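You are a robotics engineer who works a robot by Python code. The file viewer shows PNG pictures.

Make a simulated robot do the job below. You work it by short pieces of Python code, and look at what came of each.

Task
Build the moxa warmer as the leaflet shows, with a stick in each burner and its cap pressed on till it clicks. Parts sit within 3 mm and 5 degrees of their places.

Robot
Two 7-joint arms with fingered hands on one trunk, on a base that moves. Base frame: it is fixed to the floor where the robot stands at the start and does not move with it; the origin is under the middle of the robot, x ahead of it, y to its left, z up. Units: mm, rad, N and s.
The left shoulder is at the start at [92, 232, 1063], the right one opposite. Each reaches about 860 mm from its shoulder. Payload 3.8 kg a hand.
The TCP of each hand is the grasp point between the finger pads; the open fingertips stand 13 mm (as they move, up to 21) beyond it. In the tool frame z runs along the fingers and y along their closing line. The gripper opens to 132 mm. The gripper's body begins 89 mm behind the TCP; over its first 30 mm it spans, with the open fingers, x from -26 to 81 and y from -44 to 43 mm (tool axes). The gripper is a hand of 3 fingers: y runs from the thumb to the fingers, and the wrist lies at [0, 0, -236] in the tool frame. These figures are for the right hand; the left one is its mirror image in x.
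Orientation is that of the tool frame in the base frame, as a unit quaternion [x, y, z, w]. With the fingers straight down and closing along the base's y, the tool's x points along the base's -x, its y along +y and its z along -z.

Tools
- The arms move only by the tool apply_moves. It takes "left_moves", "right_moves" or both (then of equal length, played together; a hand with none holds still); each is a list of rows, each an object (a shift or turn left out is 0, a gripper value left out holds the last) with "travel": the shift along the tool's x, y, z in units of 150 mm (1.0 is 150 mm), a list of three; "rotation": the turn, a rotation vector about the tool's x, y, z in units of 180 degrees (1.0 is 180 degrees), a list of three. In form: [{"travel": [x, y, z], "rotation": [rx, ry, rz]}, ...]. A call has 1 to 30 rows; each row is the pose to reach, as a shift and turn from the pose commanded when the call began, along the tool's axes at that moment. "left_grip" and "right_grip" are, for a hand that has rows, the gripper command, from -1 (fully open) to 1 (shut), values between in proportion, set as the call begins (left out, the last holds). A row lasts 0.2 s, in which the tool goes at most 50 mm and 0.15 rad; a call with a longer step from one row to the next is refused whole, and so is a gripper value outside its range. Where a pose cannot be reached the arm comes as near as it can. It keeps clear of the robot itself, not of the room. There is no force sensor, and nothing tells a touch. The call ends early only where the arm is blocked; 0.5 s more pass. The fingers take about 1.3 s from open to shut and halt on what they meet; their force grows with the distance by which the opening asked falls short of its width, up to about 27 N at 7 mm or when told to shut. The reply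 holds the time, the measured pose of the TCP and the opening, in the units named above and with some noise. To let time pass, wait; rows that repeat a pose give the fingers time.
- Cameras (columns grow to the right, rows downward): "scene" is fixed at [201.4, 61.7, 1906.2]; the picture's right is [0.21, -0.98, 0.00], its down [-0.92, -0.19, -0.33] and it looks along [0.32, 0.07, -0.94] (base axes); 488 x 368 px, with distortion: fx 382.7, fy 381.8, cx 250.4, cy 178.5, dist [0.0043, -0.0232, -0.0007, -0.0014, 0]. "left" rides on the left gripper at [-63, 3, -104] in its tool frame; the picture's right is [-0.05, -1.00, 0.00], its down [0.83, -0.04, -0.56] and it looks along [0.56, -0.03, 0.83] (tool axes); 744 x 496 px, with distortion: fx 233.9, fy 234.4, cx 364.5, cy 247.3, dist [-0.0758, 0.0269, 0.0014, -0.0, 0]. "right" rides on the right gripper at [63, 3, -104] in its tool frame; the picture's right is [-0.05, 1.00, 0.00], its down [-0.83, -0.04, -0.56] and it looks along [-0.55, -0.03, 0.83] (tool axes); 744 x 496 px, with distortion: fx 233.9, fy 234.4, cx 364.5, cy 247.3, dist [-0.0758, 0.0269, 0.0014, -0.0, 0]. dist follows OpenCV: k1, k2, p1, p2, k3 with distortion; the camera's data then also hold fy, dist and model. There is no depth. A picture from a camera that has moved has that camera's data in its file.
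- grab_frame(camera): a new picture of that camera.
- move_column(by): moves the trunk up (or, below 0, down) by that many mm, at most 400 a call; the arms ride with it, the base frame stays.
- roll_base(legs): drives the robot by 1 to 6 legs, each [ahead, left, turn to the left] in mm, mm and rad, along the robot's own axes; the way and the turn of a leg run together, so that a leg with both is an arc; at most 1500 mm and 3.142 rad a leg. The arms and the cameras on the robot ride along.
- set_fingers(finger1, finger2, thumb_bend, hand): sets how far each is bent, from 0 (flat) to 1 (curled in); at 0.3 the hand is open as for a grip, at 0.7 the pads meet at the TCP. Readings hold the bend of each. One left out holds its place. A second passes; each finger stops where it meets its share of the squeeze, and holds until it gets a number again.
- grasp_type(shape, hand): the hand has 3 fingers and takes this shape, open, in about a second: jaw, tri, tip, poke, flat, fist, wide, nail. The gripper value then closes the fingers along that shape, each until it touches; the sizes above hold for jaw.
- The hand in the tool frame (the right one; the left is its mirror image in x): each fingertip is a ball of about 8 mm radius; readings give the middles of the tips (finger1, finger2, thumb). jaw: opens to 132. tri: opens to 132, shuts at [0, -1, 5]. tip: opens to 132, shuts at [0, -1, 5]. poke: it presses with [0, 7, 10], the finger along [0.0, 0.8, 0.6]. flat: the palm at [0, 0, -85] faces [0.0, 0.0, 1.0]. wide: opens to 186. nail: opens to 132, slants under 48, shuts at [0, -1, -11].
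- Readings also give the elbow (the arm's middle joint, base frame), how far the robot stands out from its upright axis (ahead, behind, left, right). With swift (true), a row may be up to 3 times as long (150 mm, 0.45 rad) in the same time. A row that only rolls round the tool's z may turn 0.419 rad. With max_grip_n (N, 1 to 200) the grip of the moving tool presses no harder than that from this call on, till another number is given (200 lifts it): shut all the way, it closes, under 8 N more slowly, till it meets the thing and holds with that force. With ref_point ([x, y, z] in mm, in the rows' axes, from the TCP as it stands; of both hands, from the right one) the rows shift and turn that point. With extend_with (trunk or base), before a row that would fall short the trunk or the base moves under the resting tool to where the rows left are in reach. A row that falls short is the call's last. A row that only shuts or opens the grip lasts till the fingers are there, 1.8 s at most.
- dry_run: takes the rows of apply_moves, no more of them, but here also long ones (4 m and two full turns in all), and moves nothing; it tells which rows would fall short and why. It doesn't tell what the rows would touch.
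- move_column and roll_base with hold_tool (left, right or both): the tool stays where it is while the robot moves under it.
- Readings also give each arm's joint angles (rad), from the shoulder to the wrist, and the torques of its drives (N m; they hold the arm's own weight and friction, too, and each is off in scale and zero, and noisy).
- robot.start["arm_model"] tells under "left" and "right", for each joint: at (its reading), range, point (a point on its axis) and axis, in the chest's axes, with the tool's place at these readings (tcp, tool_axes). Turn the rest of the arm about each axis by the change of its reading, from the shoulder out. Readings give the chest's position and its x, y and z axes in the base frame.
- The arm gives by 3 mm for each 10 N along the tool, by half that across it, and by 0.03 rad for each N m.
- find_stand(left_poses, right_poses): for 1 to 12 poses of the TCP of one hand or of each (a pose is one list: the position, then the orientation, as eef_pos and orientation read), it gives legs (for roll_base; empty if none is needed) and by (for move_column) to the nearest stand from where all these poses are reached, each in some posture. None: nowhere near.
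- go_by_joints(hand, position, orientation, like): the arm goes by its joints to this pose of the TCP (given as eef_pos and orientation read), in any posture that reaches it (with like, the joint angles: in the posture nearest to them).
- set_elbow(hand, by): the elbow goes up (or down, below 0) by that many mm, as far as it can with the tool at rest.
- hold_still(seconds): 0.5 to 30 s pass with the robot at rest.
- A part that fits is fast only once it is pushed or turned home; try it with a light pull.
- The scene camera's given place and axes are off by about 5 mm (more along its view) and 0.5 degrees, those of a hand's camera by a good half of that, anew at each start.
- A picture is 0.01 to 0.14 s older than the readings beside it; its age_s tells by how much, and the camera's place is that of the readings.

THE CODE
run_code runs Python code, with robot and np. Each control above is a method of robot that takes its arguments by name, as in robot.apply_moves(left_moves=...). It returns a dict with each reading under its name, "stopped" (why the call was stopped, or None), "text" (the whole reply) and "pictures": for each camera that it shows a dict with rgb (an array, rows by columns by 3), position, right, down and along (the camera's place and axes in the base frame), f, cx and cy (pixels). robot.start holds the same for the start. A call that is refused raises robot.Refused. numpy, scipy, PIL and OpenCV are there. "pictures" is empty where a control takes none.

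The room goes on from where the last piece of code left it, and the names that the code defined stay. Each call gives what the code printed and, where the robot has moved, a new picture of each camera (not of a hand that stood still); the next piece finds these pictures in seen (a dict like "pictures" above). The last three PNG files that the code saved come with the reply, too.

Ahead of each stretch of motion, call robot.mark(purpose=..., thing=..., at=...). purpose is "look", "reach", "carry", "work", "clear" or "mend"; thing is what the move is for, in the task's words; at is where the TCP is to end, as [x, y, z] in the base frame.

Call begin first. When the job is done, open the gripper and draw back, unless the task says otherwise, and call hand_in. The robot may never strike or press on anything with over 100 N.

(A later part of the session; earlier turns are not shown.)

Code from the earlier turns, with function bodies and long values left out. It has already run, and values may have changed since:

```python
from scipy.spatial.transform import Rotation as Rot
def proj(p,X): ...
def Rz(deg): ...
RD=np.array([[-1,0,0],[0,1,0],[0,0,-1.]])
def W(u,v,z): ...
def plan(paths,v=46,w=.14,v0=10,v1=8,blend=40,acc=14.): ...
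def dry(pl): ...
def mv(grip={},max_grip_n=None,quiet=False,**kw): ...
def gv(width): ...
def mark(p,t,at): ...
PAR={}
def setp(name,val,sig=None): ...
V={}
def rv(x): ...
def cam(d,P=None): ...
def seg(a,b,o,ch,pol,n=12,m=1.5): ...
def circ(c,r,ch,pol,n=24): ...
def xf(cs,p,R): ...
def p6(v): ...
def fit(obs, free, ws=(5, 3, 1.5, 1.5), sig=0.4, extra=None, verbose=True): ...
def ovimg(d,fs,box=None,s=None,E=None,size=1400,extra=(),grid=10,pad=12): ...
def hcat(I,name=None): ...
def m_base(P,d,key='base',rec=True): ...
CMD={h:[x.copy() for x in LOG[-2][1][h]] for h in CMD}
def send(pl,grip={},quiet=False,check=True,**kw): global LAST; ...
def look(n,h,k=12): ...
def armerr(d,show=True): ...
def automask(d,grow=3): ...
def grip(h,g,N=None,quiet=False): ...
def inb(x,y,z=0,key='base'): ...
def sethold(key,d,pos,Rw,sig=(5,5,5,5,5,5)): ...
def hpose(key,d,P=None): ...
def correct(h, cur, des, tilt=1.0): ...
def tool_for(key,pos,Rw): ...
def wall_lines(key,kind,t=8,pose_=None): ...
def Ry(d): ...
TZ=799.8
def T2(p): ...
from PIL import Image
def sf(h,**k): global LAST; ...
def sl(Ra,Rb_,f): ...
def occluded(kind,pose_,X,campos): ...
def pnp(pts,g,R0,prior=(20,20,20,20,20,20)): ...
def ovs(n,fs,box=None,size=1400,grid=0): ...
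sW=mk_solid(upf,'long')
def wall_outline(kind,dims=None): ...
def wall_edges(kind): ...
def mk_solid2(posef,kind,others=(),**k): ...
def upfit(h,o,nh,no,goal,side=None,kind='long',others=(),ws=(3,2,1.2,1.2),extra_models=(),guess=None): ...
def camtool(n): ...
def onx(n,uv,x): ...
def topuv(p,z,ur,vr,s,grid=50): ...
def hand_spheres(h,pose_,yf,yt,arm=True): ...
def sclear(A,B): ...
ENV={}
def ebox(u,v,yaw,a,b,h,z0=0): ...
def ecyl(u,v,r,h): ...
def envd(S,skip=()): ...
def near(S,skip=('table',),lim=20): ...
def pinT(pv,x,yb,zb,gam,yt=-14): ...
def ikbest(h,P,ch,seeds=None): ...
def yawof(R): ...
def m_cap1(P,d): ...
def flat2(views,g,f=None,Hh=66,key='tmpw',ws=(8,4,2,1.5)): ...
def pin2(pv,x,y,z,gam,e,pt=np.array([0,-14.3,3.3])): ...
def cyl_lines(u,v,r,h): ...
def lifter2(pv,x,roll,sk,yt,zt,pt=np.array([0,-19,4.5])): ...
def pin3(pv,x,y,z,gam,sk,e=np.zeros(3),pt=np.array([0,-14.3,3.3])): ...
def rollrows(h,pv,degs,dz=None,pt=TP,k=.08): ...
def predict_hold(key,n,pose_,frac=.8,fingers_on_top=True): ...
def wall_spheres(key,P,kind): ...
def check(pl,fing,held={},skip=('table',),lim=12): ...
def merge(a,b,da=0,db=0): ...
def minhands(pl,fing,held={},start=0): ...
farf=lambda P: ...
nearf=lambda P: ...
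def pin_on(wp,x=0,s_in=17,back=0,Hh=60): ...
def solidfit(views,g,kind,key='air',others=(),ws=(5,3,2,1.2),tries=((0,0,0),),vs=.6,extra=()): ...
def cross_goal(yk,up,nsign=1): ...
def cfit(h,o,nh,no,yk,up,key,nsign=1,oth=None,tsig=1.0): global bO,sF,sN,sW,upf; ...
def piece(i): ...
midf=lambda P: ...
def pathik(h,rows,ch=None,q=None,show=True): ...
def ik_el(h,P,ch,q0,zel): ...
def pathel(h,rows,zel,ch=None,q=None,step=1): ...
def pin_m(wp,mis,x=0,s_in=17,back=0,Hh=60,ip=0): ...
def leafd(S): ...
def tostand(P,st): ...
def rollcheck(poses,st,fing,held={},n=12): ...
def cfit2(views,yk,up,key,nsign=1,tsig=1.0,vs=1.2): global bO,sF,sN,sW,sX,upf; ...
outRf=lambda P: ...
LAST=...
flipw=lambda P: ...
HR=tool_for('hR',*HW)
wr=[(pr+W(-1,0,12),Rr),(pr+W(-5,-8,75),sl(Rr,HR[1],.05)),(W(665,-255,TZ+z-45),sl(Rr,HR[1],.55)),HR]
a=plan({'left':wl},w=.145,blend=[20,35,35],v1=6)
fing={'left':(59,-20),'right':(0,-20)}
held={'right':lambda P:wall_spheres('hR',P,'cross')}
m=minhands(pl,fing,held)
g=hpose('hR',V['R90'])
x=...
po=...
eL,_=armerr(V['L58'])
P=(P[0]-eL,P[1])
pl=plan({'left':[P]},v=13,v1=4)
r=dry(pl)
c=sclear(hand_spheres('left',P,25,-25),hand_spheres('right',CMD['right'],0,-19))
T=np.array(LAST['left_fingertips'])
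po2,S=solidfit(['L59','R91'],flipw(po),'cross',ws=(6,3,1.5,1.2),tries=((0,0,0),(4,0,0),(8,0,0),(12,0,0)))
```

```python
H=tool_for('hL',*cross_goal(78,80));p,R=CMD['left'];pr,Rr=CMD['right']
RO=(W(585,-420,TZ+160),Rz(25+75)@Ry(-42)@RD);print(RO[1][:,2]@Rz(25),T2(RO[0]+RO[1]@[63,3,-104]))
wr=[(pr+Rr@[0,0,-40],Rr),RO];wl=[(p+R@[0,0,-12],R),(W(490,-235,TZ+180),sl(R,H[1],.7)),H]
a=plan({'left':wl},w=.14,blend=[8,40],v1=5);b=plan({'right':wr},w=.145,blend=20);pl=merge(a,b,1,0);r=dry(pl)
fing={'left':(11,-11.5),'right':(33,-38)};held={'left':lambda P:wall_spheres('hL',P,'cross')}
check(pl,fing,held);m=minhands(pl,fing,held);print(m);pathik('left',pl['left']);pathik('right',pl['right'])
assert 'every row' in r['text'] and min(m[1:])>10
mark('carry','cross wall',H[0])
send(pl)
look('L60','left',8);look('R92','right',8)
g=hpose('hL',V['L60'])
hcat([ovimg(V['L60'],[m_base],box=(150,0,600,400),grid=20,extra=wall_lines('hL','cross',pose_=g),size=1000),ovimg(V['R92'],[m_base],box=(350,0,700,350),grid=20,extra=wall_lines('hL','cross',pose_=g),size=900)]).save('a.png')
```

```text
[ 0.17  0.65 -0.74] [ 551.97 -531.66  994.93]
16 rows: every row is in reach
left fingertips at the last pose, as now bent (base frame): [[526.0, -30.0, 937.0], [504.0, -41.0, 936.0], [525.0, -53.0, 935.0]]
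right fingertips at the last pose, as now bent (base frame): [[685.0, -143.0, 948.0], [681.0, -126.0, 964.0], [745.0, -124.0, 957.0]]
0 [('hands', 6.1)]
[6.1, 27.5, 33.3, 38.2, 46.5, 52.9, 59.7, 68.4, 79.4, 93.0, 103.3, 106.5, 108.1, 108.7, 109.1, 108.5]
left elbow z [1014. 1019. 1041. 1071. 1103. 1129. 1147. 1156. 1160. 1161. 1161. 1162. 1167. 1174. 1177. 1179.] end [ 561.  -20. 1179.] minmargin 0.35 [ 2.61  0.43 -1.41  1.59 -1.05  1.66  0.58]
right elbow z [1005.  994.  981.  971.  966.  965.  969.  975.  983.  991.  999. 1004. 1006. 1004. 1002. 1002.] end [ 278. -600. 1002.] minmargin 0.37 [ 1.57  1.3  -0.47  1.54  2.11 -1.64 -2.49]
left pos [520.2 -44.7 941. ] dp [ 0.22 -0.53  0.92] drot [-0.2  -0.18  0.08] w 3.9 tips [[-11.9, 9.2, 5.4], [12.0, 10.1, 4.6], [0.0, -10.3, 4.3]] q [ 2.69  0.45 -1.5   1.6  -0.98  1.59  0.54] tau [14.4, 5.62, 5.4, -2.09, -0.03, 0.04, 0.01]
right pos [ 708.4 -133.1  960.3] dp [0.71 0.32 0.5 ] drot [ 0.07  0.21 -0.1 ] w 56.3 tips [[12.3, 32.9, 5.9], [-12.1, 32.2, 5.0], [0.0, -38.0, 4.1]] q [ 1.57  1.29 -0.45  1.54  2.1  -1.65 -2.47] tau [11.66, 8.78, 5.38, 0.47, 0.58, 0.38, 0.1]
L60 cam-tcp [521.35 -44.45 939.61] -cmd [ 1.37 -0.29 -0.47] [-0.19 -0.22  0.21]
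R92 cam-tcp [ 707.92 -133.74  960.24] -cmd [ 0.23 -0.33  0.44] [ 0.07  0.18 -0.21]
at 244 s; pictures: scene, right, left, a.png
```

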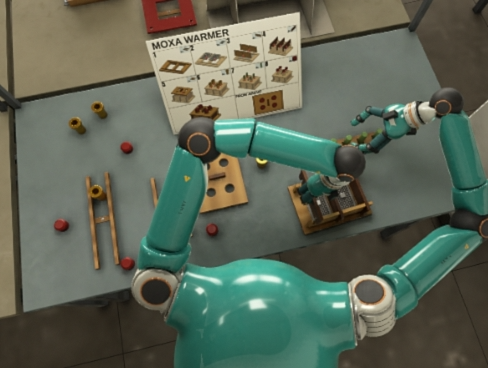

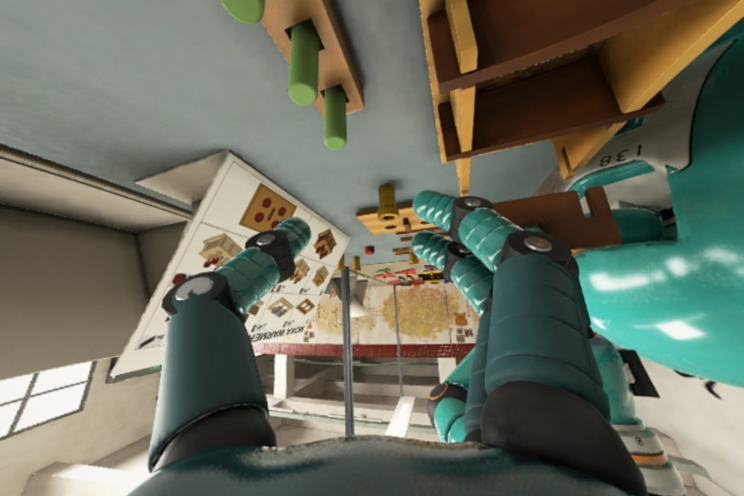

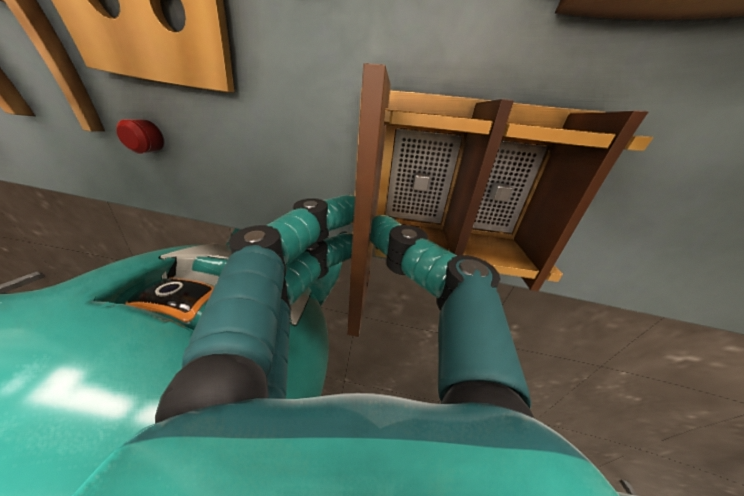

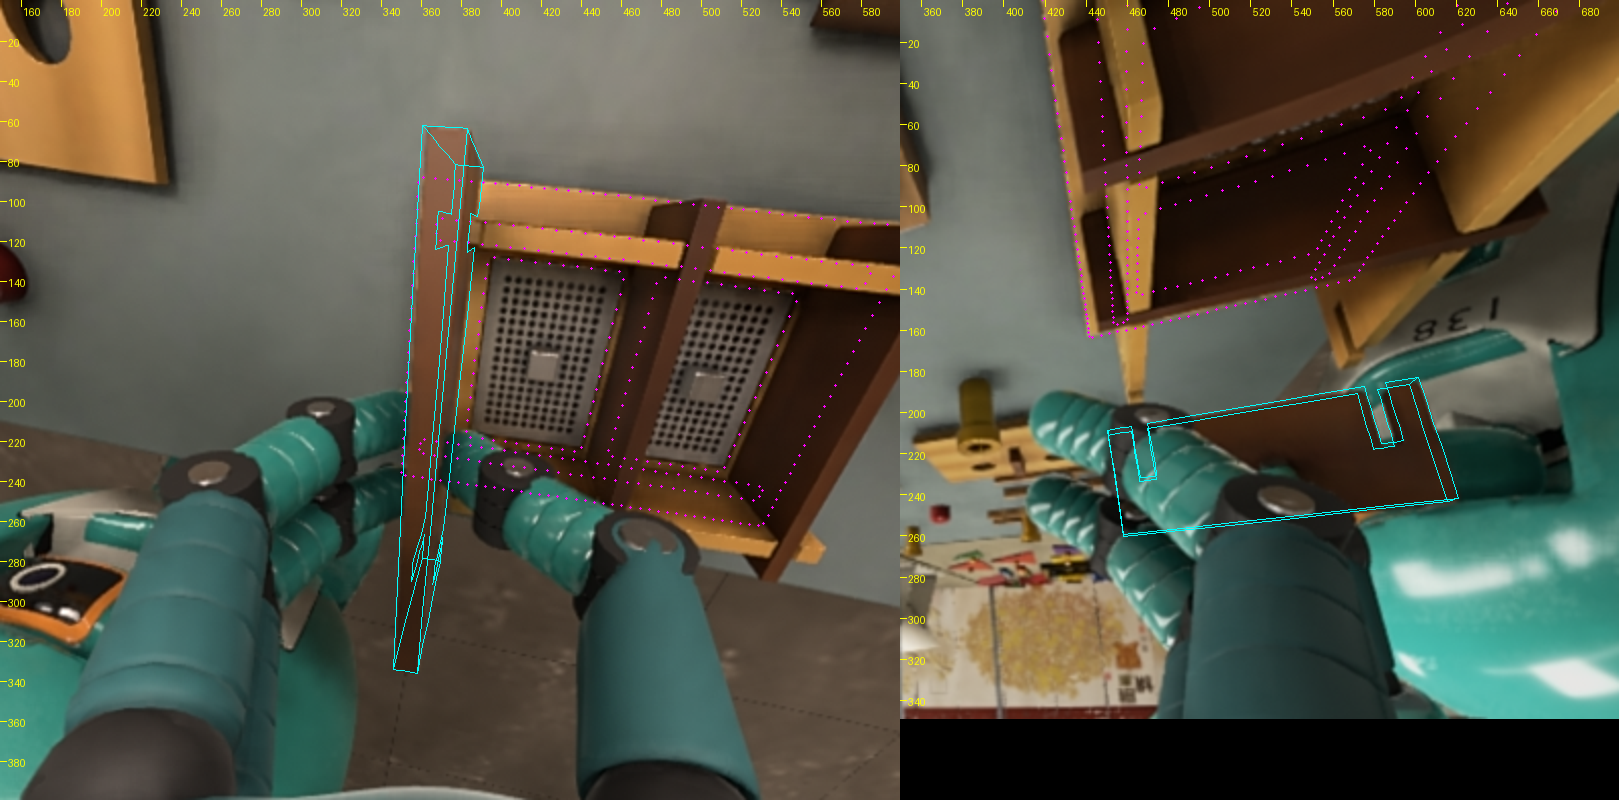

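```python
cur=cfit2(['L60','R92'],78,80,'hL',tsig=1.5)
P=correct('left',cur,cross_goal(78,63));print(P[0]-CMD['left'][0],np.degrees(Rot.from_matrix(P[1]@CMD['left'][1].T).as_rotvec()))
assert np.linalg.norm((P[0]-CMD['left'][0])[:2])<6
mark('carry','outer cross wall',P[0])
mv(left=[(P[0]+[0,0,6],P[1]),P],v=10,v0=6,v1=4,blend=5)
look('L61','left',8);look('R93','right',8)
cur=cfit2(['L61','R93'],78,63,'hL')
ovs('L61',[sW]+sX,box=(300,30,700,360)).save('a.png');ovs('R93',[sW]+sX,box=(400,20,700,280),size=900).save('c.png')
```

```text
guess [ 0.24 -0.81 -0.01] [-0.2  -0.07 -0.12]
L60/s_wall n=98/302 med=0.19; L60/m_base n=83/360 med=0.15; L60/s_wall n=85/398 med=0.37; L60/s_wall n=40/398 med=0.24; L60/s_wall n=78/302 med=0.33; L60/s_wall n=104/302 med=0.18; R92/s_wall n=21/302 med=0.11; R92/m_base n=57/360 med=0.36; R92/s_wall n=97/398 med=0.17; R92/s_wall n=108/398 med=0.22; R92/s_wall n=79/302 med=0.15; R92/s_wall n=50/302 med=0.27
  up [519.02 -39.06 922.81   0.9    0.     0.22] +- [0.17 0.16 0.24 0.15 0.09 0.31]
+slot [54.99 78.62 80.59]
-slot [-55.01  78.62  81.  ]
top [  0.22  77.68 140.79]
L60 true [520.15 -44.   941.15] err [0.16 0.17 1.07] [-0.08 -0.17  0.08]
tips in wall [ 10.43 -14.91   5.49 -13.5  -14.49   5.8   -0.98 -12.81 -14.22]
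[ -0.21   0.02 -17.79] [-0.68 -0.63  0.  ]
left pos [520.  -42.8 922.1] dp [ 0.23  1.34 -0.19] drot [0.   0.44 0.05] w 3.9 tips [[-11.9, 9.2, 5.4], [12.0, 10.1, 4.6], [0.0, -10.3, 4.3]] q [ 2.67  0.45 -1.52  1.63 -1.    1.54  0.56] tau [14.09, 5.99, 5.49, -2.31, -0.01, -0.02, 0.1]
L61 cam-tcp [519.87 -43.98 922.13] -cmd [ 0.1   0.16 -0.16] [0.07 0.38 0.13]
R93 cam-tcp [ 708.08 -133.74  960.33] -cmd [ 0.39 -0.32  0.53] [ 0.07  0.2  -0.25]
guess [-0.48  0.55 -0.06] [0.52 0.03 0.37]
L61/s_wall n=102/302 med=0.19; L61/m_base n=94/360 med=0.13; L61/s_wall n=84/398 med=0.31; L61/s_wall n=47/398 med=0.27; L61/s_wall n=72/302 med=0.24; L61/s_wall n=103/302 med=0.22; R93/s_wall n=46/302 med=0.11; R93/m_base n=54/360 med=0.32; R93/s_wall n=96/398 med=0.16; R93/s_wall n=99/398 med=0.28; R93/s_wall n=81/302 med=0.17; R93/s_wall n=51/302 med=0.23
  up [518.51 -39.51 904.21   0.56   0.09   0.43] +- [0.14 0.12 0.21 0.14 0.09 0.2 ]
+slot [54.21 78.21 61.81]
-slot [-55.79  78.38  62.63]
top [ -0.35  77.71 122.21]
L61 true [519.75 -44.27 922.75] err [-0.02 -0.13  0.46] [0.17 0.4  0.02]
tips in wall [ 10.56 -15.08   5.48 -13.37 -14.64   5.78  -0.84 -12.99 -14.24]
at 245 s; pictures: scene, left, a.png, c.png
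```

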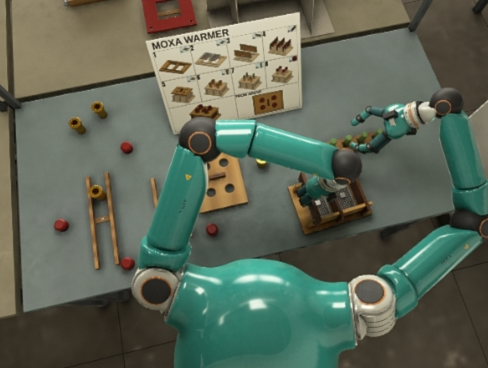

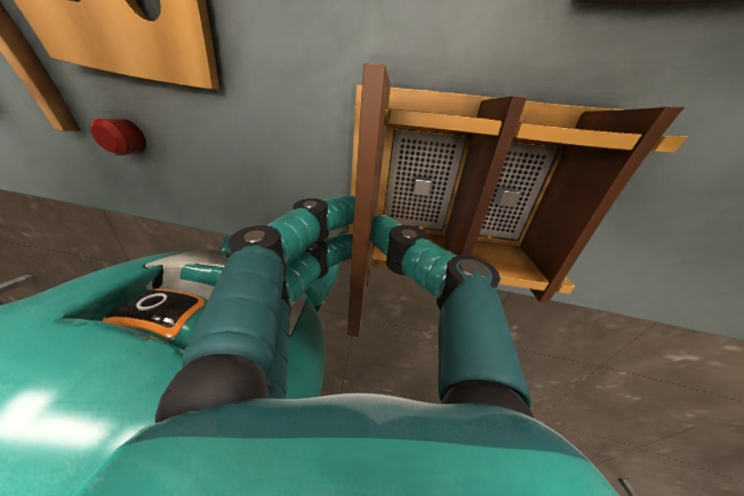

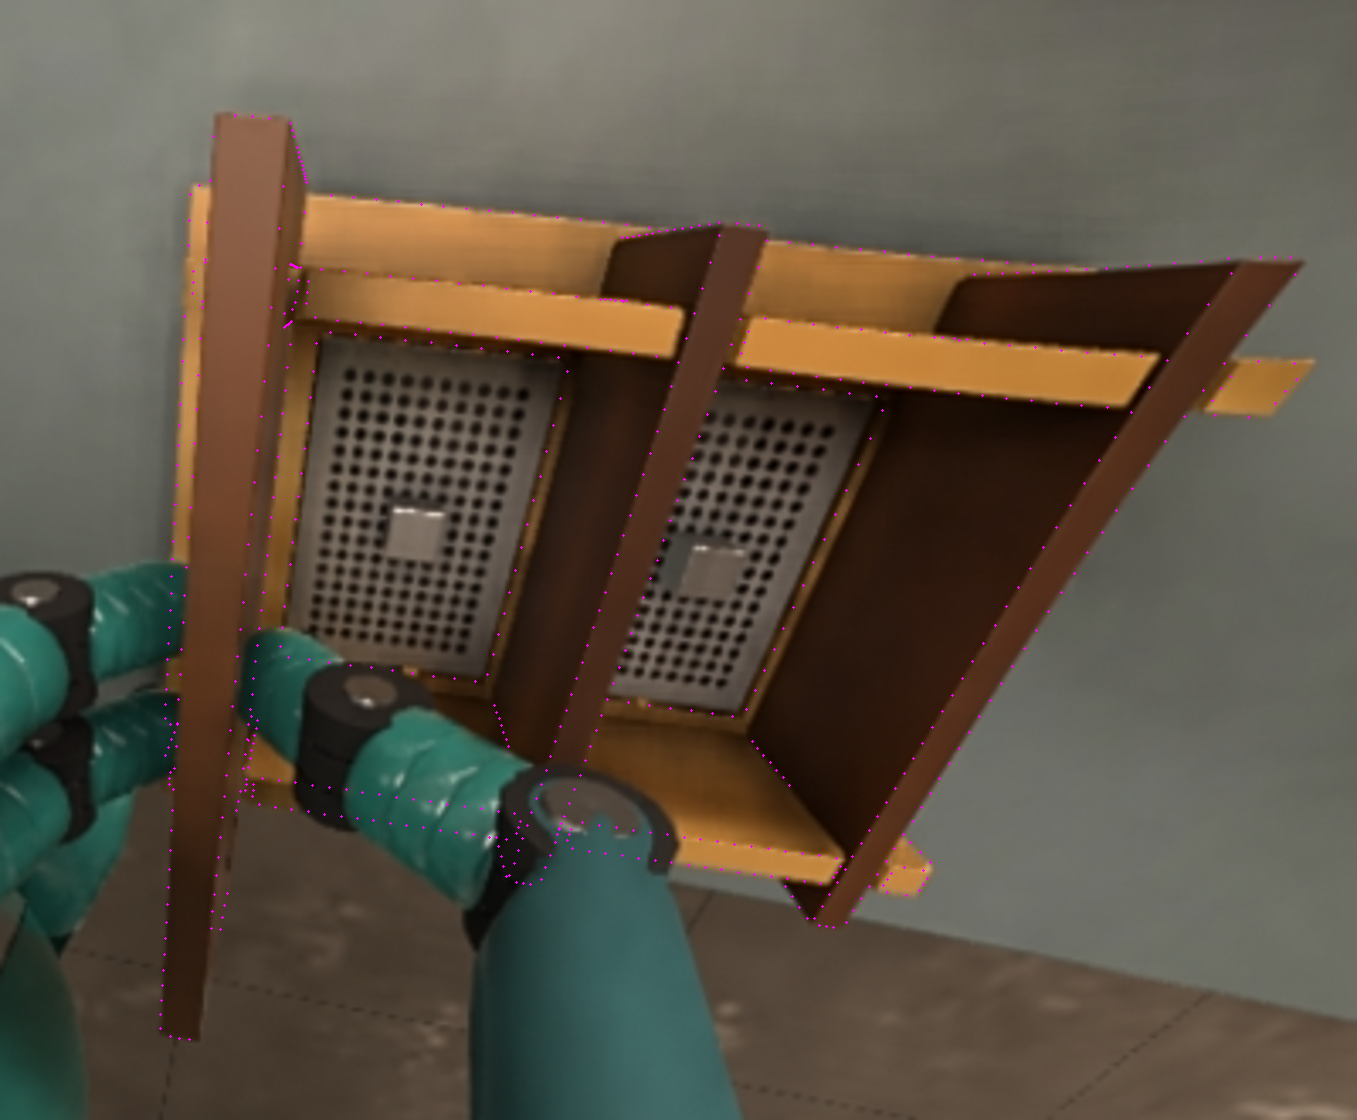

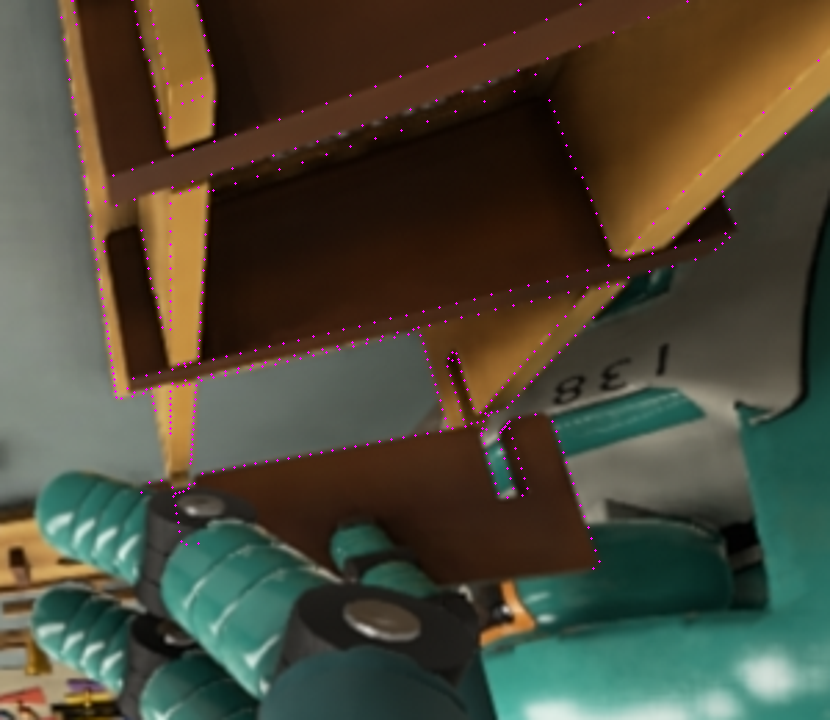

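```python
P=correct('left',cur,cross_goal(78,0),tilt=0.6);P=(P[0]-[0,0,1.5],P[1])
mark('work','outer cross wall',P[0])
mv(left=[(P[0]+[0,0,59],P[1]),P],v=9,v0=4,v1=3,blend=2)
look('L62','left',8);look('R94','right',8)
cur=cfit2(['L62','R94'],78,0,'hL')
ovs('L62',[sW]+sX,box=(280,30,744,400)).save('a.png');ovs('R94',[sW]+sX,box=(400,20,700,280),size=900).save('c.png')
```

```text
left pos [519.3 -43.7 860.7] dp [-0.85  0.11  2.14] drot [-0.23  0.12  0.02] w 3.9 tips [[-11.9, 9.2, 5.4], [12.0, 10.1, 4.6], [0.0, -10.3, 4.3]] q [ 2.58  0.41 -1.58  1.71 -1.11  1.43  0.62] tau [13.43, 5.23, 4.87, -1.75, -0.1, -0.08, 0.05]
L62 cam-tcp [519.78 -43.41 859.51] -cmd [-0.37  0.4   0.95] [-0.17  0.17  0.01]
R94 cam-tcp [ 707.88 -133.74  960.43] -cmd [ 0.19 -0.32  0.63] [ 0.07  0.19 -0.24]
guess [-0.18  0.4   0.46] [-0.11  0.03 -0.11]
L62/s_wall n=62/302 med=0.17; L62/m_base n=78/360 med=0.24; L62/s_wall n=72/398 med=0.22; L62/s_wall n=87/398 med=0.39; L62/s_wall n=61/302 med=0.18; L62/s_wall n=65/302 med=0.26; R94/s_wall n=47/302 med=0.10; R94/m_base n=39/360 med=0.20; R94/s_wall n=103/398 med=0.12; R94/s_wall n=73/398 med=0.26; R94/s_wall n=83/302 med=0.15; R94/s_wall n=51/302 med=0.15
  up [518.75 -38.71 841.48   0.08  -0.05   0.16] +- [0.13 0.14 0.21 0.21 0.09 0.2 ]
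+slot [54.95 78.68 -0.64]
-slot [-55.05  78.58  -0.32]
top [ 0.12 78.55 59.52]
L62 true [519.62 -43.6  860.1 ] err [-0.53  0.21  1.54] [ 0.01 -0.   -0.01]
tips in wall [ 10.27 -15.14   5.36 -13.65 -14.59   5.69  -1.14 -13.07 -14.35]
at 247 s; pictures: scene, left, a.png, c.png
```

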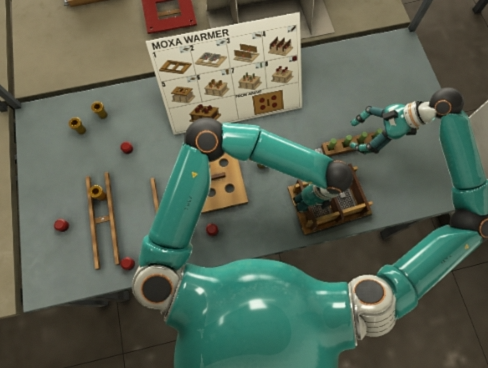

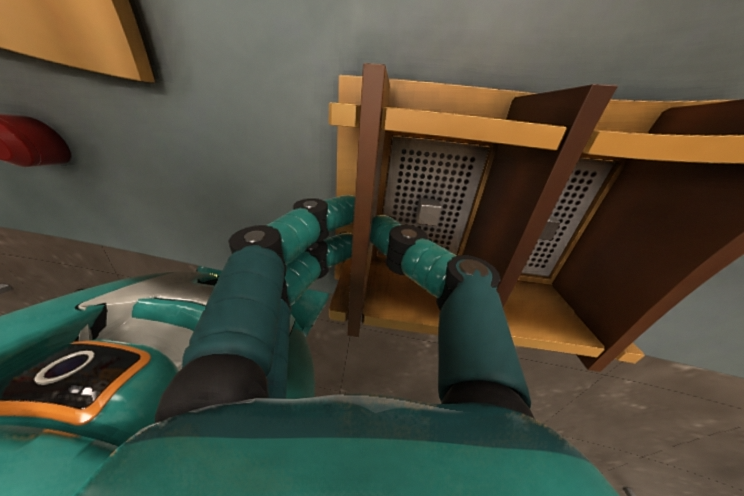

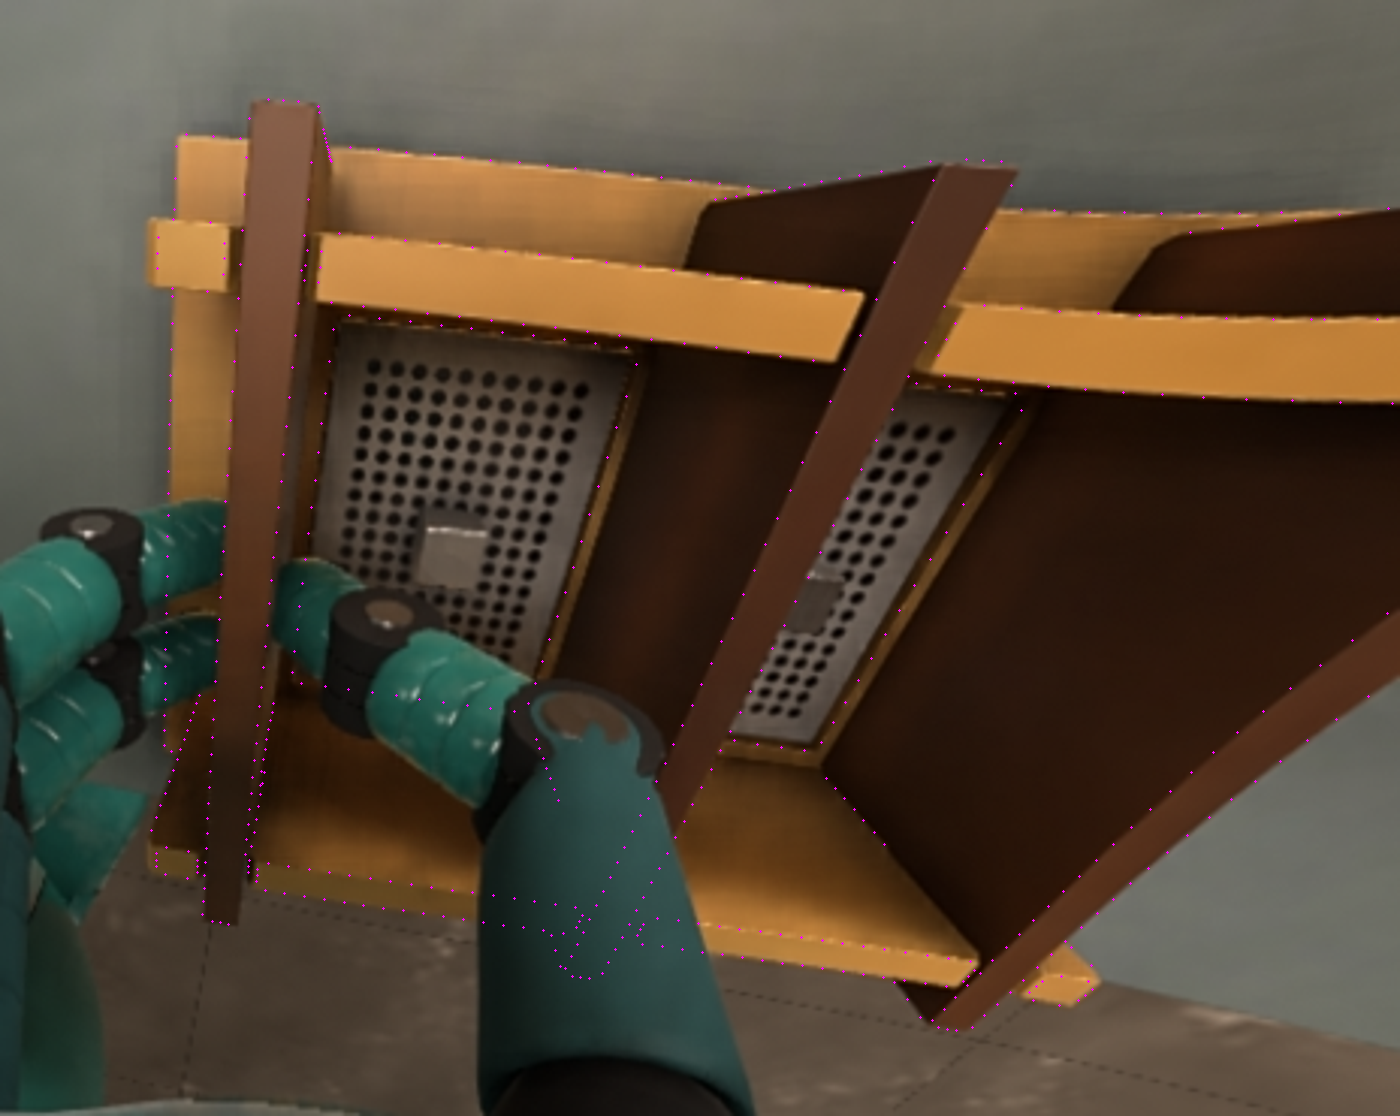

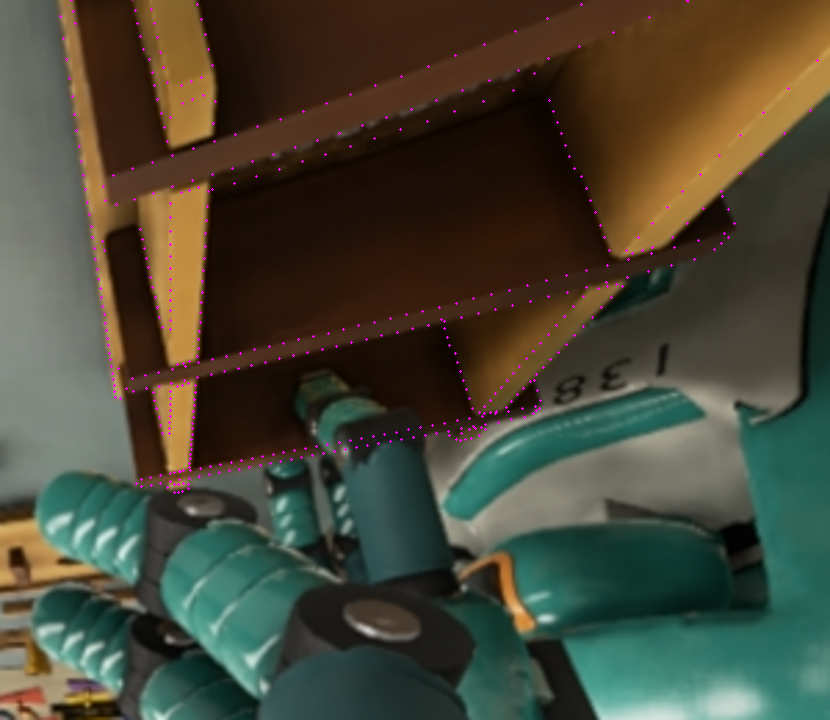

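```python
outLf=lambda P:cross_goal(78,0)
OTH=[('long',farf),('long',nearf),('cross',midf),('cross',outRf),('cross',outLf)]
q=T2(inb(0,78,0));ENV['outL']=ebox(q[0],q[1],4,144.3,8,72)
print(PAR['lid'],[k for k in PAR if 'lid' in k],[PAR[k] for k in PAR if 'lid' in k])
pl_,Rl=p6(PAR['lid'])
def crop(n,X,r=60,size=600):
    d=V[n];c=cam(d);u=proj(c,np.array([X]))[0];dist=np.linalg.norm(c['position']-X);s=r/dist*234*1.3
    im=Image.fromarray(np.clip(d['rgb'],0,255).astype(np.uint8)).transform((size,size),Image.EXTENT,(u[0]-s+.5,u[1]-s+.5,u[0]+s+.5,u[1]+s+.5),Image.BICUBIC)
    from PIL import ImageDraw
    ImageDraw.Draw(im).text((5,5),n+' %.0f'%dist,fill='yellow');return im
L=[]
for n,d in V.items():
    if n[0] in'LR' and n!='Ltmp':
        c=cam(d);v=pl_-c['position'];dist=np.linalg.norm(v);u=proj(c,np.array([pl_]))[0]
        if v@c['along']>0 and 60<u[0]<680 and 30<u[1]<330:L.append((round(dist),n,round(np.degrees(np.arcsin(-v[2]/dist))),u.round()))
print(sorted(L)[:30]);print(sorted(L,key=lambda t:t[2])[:8])
```

```text
[558.01 229.38 816.82  25.16] ['lid', 'lidd'] [array([558.01, 229.38, 816.82,  25.16]), array([190.13, 144.18,  41.98,  28.04,  28.45])]
[(212, 'L38', 66, array([258., 139.])), (223, 'R68', 66, array([268., 156.])), (262, 'R67', 62, array([282., 146.])), (273, 'L41', 58, array([288., 101.])), (273, 'L42', 58, array([288., 101.])), (274, 'L39', 58, array([289., 101.])), (274, 'L40', 58, array([289., 101.])), (279, 'L36', 30, array([340., 318.])), (286, 'L5', 51, array([497., 215.])), (358, 'L21', 34, array([238., 314.])), (400, 'L0', 80, array([408., 119.])), (402, 'R72', 21, array([626., 326.])), (410, 'R71', 24, array([608., 311.])), (428, 'R70', 29, array([580., 287.])), (430, 'R69', 31, array([593., 282.])), (443, 'R73', 33, array([565., 272.])), (482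, 'R8', 31, array([678., 227.])), (483, 'R84', 25, array([650., 288.])), (501, 'R1', 26, array([636., 295.])), (507, 'R83', 29, array([630., 273.])), (528, 'L49', 21, array([290., 175.])), (529, 'L48', 21, array([290., 175.])), (535, 'R92', 20, array([407., 221.])), (535, 'R93', 20, array([407., 221.])), (535, 'R94', 20, array([407., 221.])), (551, 'R0', 35, array([573., 265.])), (608, 'R52', 13, array([505., 167.])), (608, 'R53', 13, array([505., 167.])), (608, 'R54', 13, array([505., 167.])), (608, 'R55', 13, array([505., 167.]))]
[(608, 'R52', 13, array([505., 167.])), (608, 'R53', 13, array([505., 167.])), (608, 'R54', 13, array([505., 167.])), (608, 'R55', 13, array([505., 167.])), (665, 'L43', 20, array([440., 201.])), (535, 'R92', 20, array([407., 221.])), (535, 'R93', 20, array([407., 221.])), (535, 'R94', 20, array([407., 221.]))]
at 247 s; pictures: none, as the robot has not moved
```

```python
ims=[crop(n,pl_+[0,0,8],r,500) for n,r in(('L38',45),('R67',45),('L36',60),('L5',45),('R94',90),('L43',100),('L42',45),('R72',70),('L49',90))]
O=Image.new('RGB',(1500,1500))
for i,im in enumerate(ims):O.paste(im,(500*(i%3),500*(i//3)))
O.save('a.png')
```

```text
at 247 s; pictures: a.png
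```

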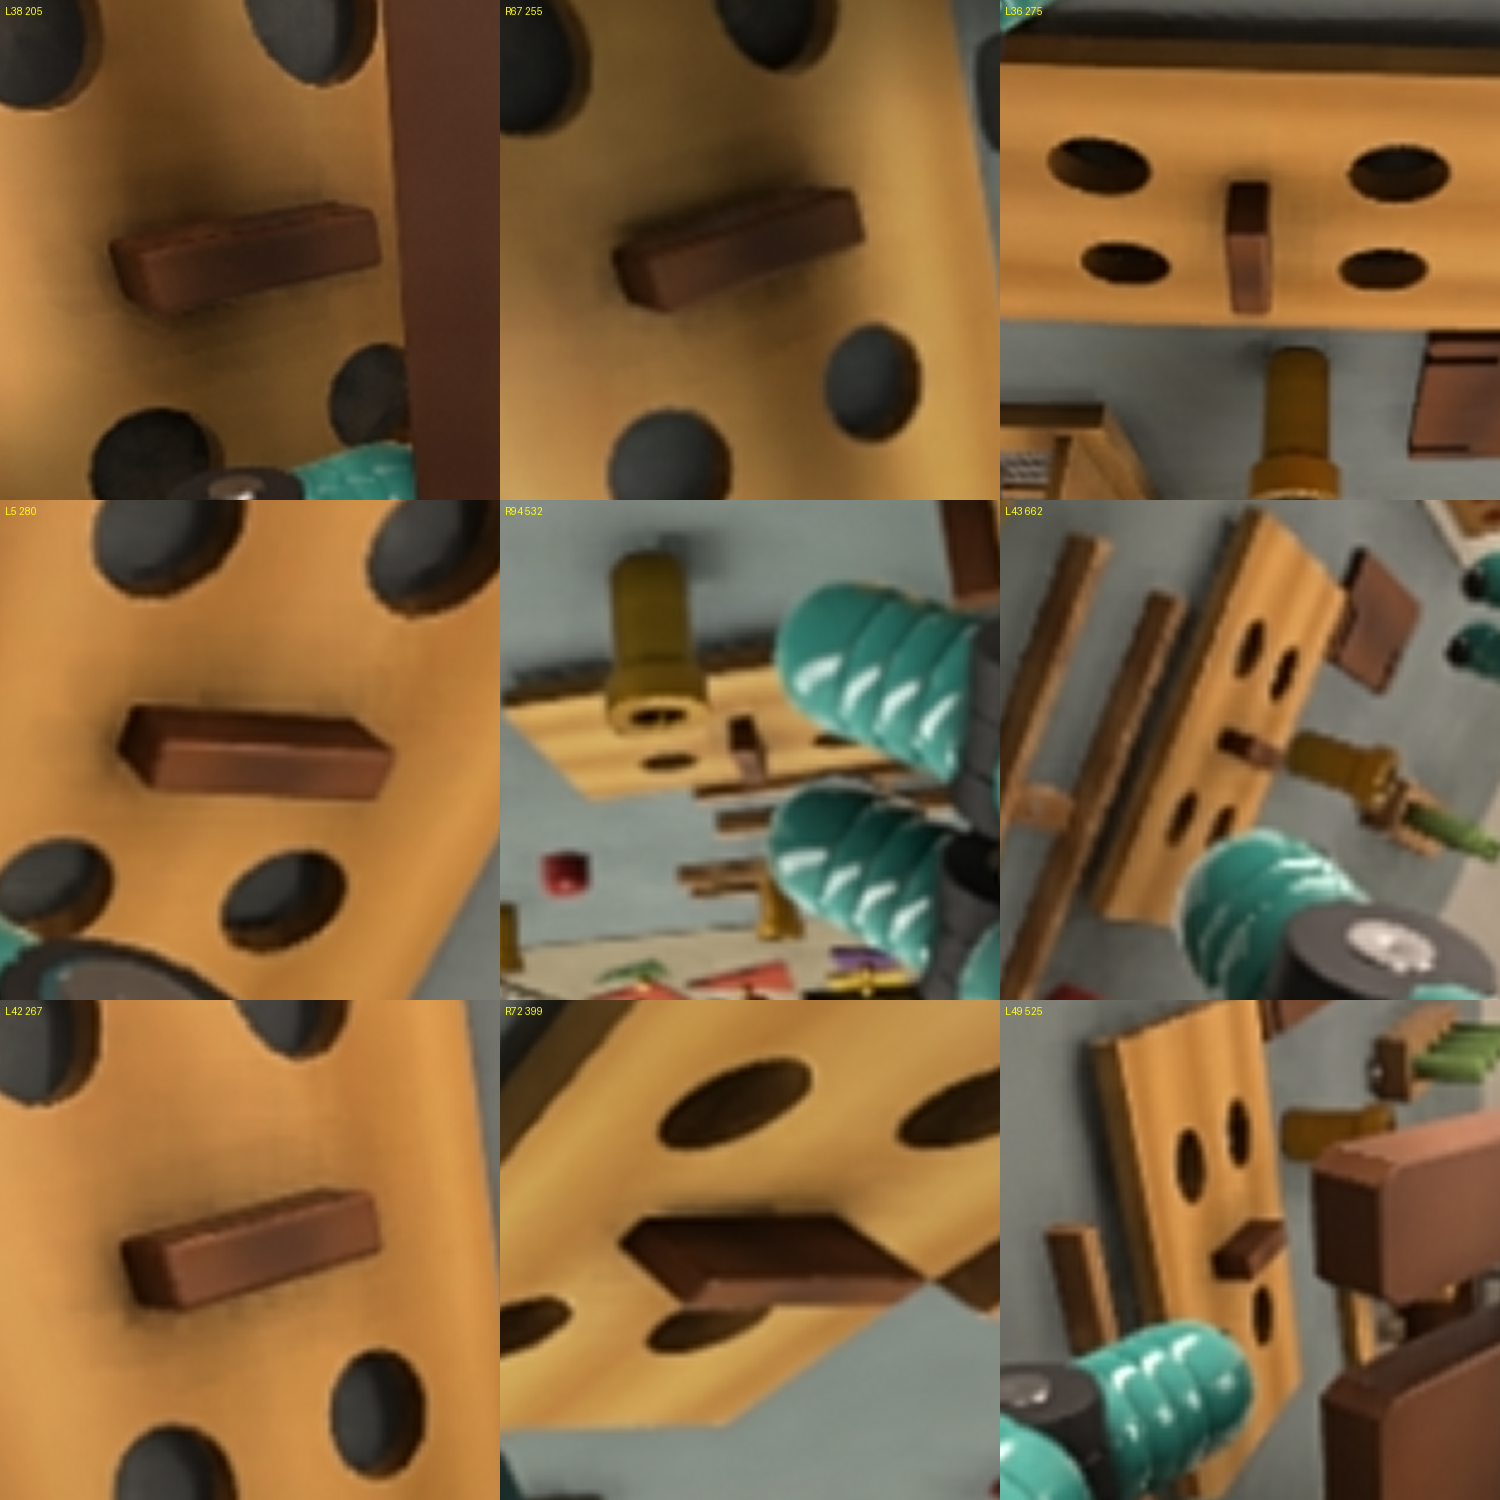

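```python
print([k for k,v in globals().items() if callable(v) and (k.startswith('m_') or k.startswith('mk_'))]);print({k:PAR[k] for k in('capd','cap1','stickd','st0','st1','st2','st3','rack','rackd','based','tableZ')})
def inside(prims,X):
    m=np.zeros(X.shape[:-1],bool)
    for q in prims:
        if q[0]=='box': k=(np.abs(X-q[1])<np.array(q[2])-.08).all(-1)
        else:
            _,c,zs,rs=q[:4];r=np.hypot(X[...,0]-c[0],X[...,1]-c[1]);rr=np.interp(X[...,2],zs,rs)
            k=(X[...,2]>zs[0]+.08)&(X[...,2]<zs[-1]-.08)&(r<rr-.15) if q[0]=='rev' else (X[...,2]>zs[0]-.1)&(X[...,2]<zs[-1]+.1)&(r<rr+.1)
        m=m&~k if q[0]=='hole' else m|k
    return m
SS=np.r_[.4,.8,1.5,2.2,np.arange(3,40,1.),np.arange(40,220,2.5)]
def hidden(objs,X,cp,P):
    D=cp-X;L=np.linalg.norm(D,axis=1)[:,None];Y=X[:,None]+(D/L)[:,None]*np.minimum(SS[None,:],L)[:,:,None];h=np.zeros(len(X),bool)
    for o in objs:
        p,R=o['pose'](P);h|=inside(o['prims'](P),(Y-p)@R).any(1)
    return h
def box_edges(c,h,step=5,skipbottom=False):
    cs=[];c=np.array(c,float);h=np.array(h,float)
    for a in range(3):
        b,e=[k for k in range(3) if k!=a]
        for s1 in(1,-1):
            for s2 in(1,-1):
                o=np.zeros(3);o[b]=s1;o[e]=s2;d=np.zeros(3);d[a]=1
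                if skipbottom and o[2]<0:continue
                cs.append(seg(c+o*h-d*h,c+o*h+d*h,o+[.13,.07,.21],'c',0,int(np.clip(round(2*h[a]/step/2)*2,2,24)) if 0 else (2 if a==2 else 12),m=min(2,h[a]*.6)))
    return cs
def rev_edges(zs,rs,cl,circles,c=(0,0),n=28,ns=6):
    cs=[circ((c[0],c[1],z),r,'c',0,n) for r,z in circles];ph=np.arctan2(cl[1]-c[1],cl[0]-c[0]);rho=np.hypot(cl[0]-c[0],cl[1]-c[1])
    for z0,z1,r0,r1 in zip(zs[:-1],zs[1:],rs[:-1],rs[1:]):
        if z1-z0<.5:continue
        ca=(r0+(r1-r0)/(z1-z0)*(cl[2]-z0))/max(rho,1e-3);al=np.arccos(np.clip(ca,-1,1))
        for s in(1,-1):
            o=np.array([np.cos(ph+s*al),np.sin(ph+s*al),0]);g=seg(np.r_[c,z0]+r0*o,np.r_[c,z1]+r1*o,o,'c',0,ns,m=min(1.5,(z1-z0)/4));g['off']=abs(ca)>=1;cs.append(g)
    return cs
def model(o,others=(),minsep=2.2,walls=(),name='obj'):
    def f(P,d):
        p,R=o['pose'](P);c0=cam(d,P);cs=xf(o['edges'](P,(c0['position']-p)@R),p,R)
        if o.get('nomask'):cs=[dict(c,nomask=True) for c in cs]
        if P is PAR:
            X=np.concatenate([c['X'] for c in cs]);v=~hidden([o]+list(others),X,c0['position'],P)&((X-c0['position'])@c0['along']>15)
            for k2,f2 in walls:v&=~occluded(k2,f2(P),X,c0['position'])
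            if o.get('nomask') and 'mask' in d and not o.get('held'):pass
            idx=np.concatenate([np.full(len(c['X']),i) for i,c in enumerate(cs)]);U=proj(c0,X);T=np.concatenate([c['T'] for c in cs])
            t=proj(c0,X+.2*T)-U;t/=np.linalg.norm(t,axis=1)[:,None]+1e-9;D=U[:,None]-U[None];al=np.abs((D*t[None]).sum(2));pe=np.abs(D[...,0]*t[None,:,1]-D[...,1]*t[None,:,0])
            sp=np.concatenate([np.full(len(c['X']),np.median(np.linalg.norm(np.diff(U[idx==i],axis=0),axis=1)) if len(c['X'])>1 else 2) for i,c in enumerate(cs)])
            close=((pe<minsep)&(al<.6*sp[None]+.5)&(idx[:,None]!=idx[None])&v[None]&(np.abs(t@t.T)>.8)).any(1)
            for i,c in enumerate(cs):c['vis']=(v&~close)[idx==i]&(not c.get('off',False))
        return cs
    f.__name__=name;return f
setp('hand',[48,12,17,8],[6,3,5,2])   # handle length (y), width (x), height; plate thickness
def lid_obj(posef):
    def prims(P):
        l,w,hx,hy,hd=P['lidd'];a,b,h,t=P['hand']
        return [('box',np.array([0,0,-t/2]),(l/2,w/2,t/2))]+[('hole',(i*hx,j*hy),[-t,0],[hd/2]*2) for i in(1,-1) for j in(1,-1)]+[('box',np.array([0,0,h/2]),(b/2,a/2,h/2+.1))]
    def edges(P,cl):
        l,w,hx,hy,hd=P['lidd'];a,b,h,t=P['hand']
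        return box_edges((0,0,-t/2),(l/2,w/2,t/2))+[circ((i*hx,j*hy,0),hd/2,'c',0,20) for i in(1,-1) for j in(1,-1)]+box_edges((0,0,h/2),(b/2,a/2,h/2))
    return dict(pose=posef,prims=prims,edges=edges)
lidT=lid_obj(lambda P:p6(P['lid']));mL=model(lidT,name='lid')
vs=['L38','R67','L36','L5','L42','R72','L21']
for n in vs:automask(V[n]);setp('v_'+n,np.zeros(6),[1.5]*3+[.15]*3)
setp('lid',PAR['lid'],[1,1,.5,.3]);setp('lidd',PAR['lidd'],.3)
fit([(n,mL) for n in vs],['lid','hand']+['v_'+n for n in vs],ws=(4,3,2,1.2,1.2))
hcat([ovs('L36',[mL],size=800),ovs('L5',[mL],size=800)]).save('a.png')
```

```text
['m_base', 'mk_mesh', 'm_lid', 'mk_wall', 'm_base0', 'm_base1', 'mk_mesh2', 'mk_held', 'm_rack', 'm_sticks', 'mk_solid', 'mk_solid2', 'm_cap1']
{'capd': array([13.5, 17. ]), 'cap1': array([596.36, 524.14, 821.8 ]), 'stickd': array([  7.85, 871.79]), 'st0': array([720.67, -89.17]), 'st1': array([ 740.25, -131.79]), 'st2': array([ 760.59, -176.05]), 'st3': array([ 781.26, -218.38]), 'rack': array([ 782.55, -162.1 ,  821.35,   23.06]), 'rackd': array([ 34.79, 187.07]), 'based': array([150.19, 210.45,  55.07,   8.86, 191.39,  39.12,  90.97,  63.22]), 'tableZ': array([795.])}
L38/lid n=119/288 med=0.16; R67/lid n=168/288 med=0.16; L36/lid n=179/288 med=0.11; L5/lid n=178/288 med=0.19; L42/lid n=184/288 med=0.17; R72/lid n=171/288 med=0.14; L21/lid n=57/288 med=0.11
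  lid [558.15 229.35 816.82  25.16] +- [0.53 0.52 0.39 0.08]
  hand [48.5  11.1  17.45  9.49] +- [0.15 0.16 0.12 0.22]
at 247 s; pictures: a.png
```

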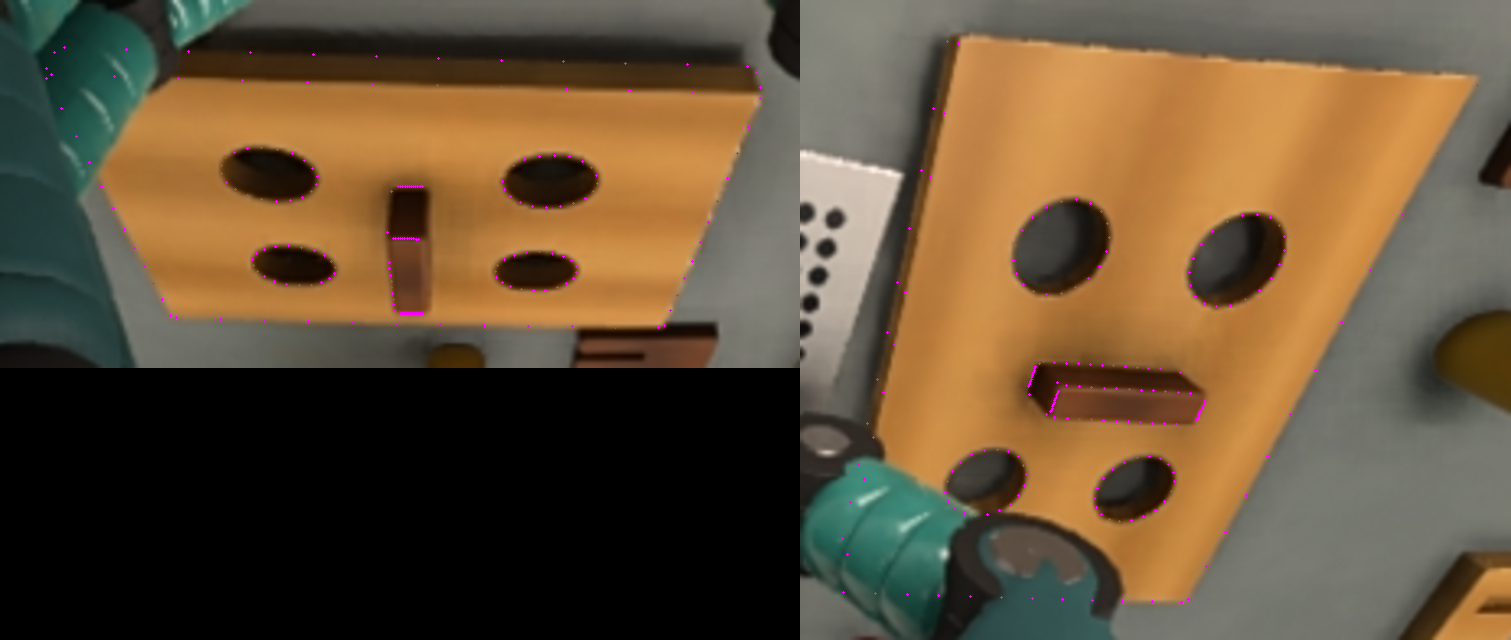

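```python
setp('burd',[13.7,18,42,56,9],[1,1,4,2,1.5])  # shank r, head r, head bottom, top, bore r
def bur_obj(posef):
    def prims(P):
        rs,rh,h1,h2,rb=P['burd'];return [('rev',(0,0),[0,h1],[rs,rs]),('rev',(0,0),[h1,h2],[rh,rh]),('hole',(0,0),[5,h2],[rb,rb])]
    def edges(P,cl):
        rs,rh,h1,h2,rb=P['burd'];return rev_edges([0,h1,h1,h2],[rs,rs,rh,rh],cl,[(rh,h2),(rb,h2),(rh,h1),(rs,0)])
    return dict(pose=posef,prims=prims,edges=edges)
def standing(key): return lambda P:(np.r_[P[key][:2],TZ],np.eye(3))
BV={0:['L52','L53','L55','L57','L58','L59','R67','R90'],1:['R75','R74','L21','R82'],2:['L44','L45','L46','R74','R81'],3:['R78','R80','R81','R82','L43','L48']}
for i,uv in enumerate(((618,-167),(900,285),(860,357),(627,317))):setp('b%d'%i,W(*uv,0)[:2],4)
MB={i:model(bur_obj(standing('b%d'%i)),name='bur%d'%i) for i in range(4)}
vs=sorted({n for v in BV.values() for n in v})
for n in vs:automask(V[n]);setp('v_'+n,PAR['v_'+n],[.6]*3+[.08]*3)
fit([(n,MB[i]) for i in BV for n in BV[i]],['burd','b0','b1','b2','b3']+['v_'+n for n in vs],ws=(4,3,2,1.2))
for i in range(4):print(T2(np.r_[PAR['b%d'%i],0]))
I=[ovs(n,[MB[i]],size=500) for i,n in((0,'L52'),(0,'L59'),(0,'L54'),(1,'R75'),(2,'L45'),(3,'R81'),(3,'R80'),(3,'R82'),(0,'R90'))]
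O=Image.new('RGB',(1500,1200))
for i,im in enumerate(I):O.paste(im,(500*(i%3),400*(i//3)))
O.save('a.png')
```

```text
L52/bur0 n=69/136 med=0.14; L53/bur0 n=72/136 med=0.42; L55/bur0 n=80/136 med=0.34; L57/bur0 n=83/136 med=0.29; L58/bur0 n=57/136 med=0.25; L59/bur0 n=67/136 med=0.17; R67/bur0 n=60/136 med=0.26; R90/bur0 n=75/136 med=0.18; R75/bur1 n=79/136 med=0.36; R74/bur1 n=78/136 med=0.34; L21/bur1 n=80/136 med=0.33; R82/bur1 n=0/136 med=0.00; L44/bur2 n=80/136 med=0.24; L45/bur2 n=70/136 med=0.28; L46/bur2 n=51/136 med=0.29; R74/bur2 n=76/136 med=0.40; R81/bur2 n=61/136 med=0.39; R78/bur3 n=41/136 med=0.61; R80/bur3 n=40/136 med=0.41; R81/bur3 n=71/136 med=0.25; R82/bur3 n=71/136 med=0.26; L43/bur3 n=80/136 med=0.31; L48/bur3 n=74/136 med=0.28
  burd [13.61 17.93 43.78 55.88  9.83] +- [0.07 0.04 0.15 0.13 0.03]
  b0 [630.77 108.62] +- [0.25 0.26]
  b1 [695.55 638.79] +- [0.42 0.4 ]
  b2 [629.09 686.28] +- [0.41 0.34]
  b3 [433.5  552.12] +- [0.31 0.28]
[ 617.57 -168.13    0.  ]
[900.35 284.98   0.  ]
[860.18 356.11   0.  ]
[626.22 317.18   0.  ]
at 247 s; pictures: a.png
```

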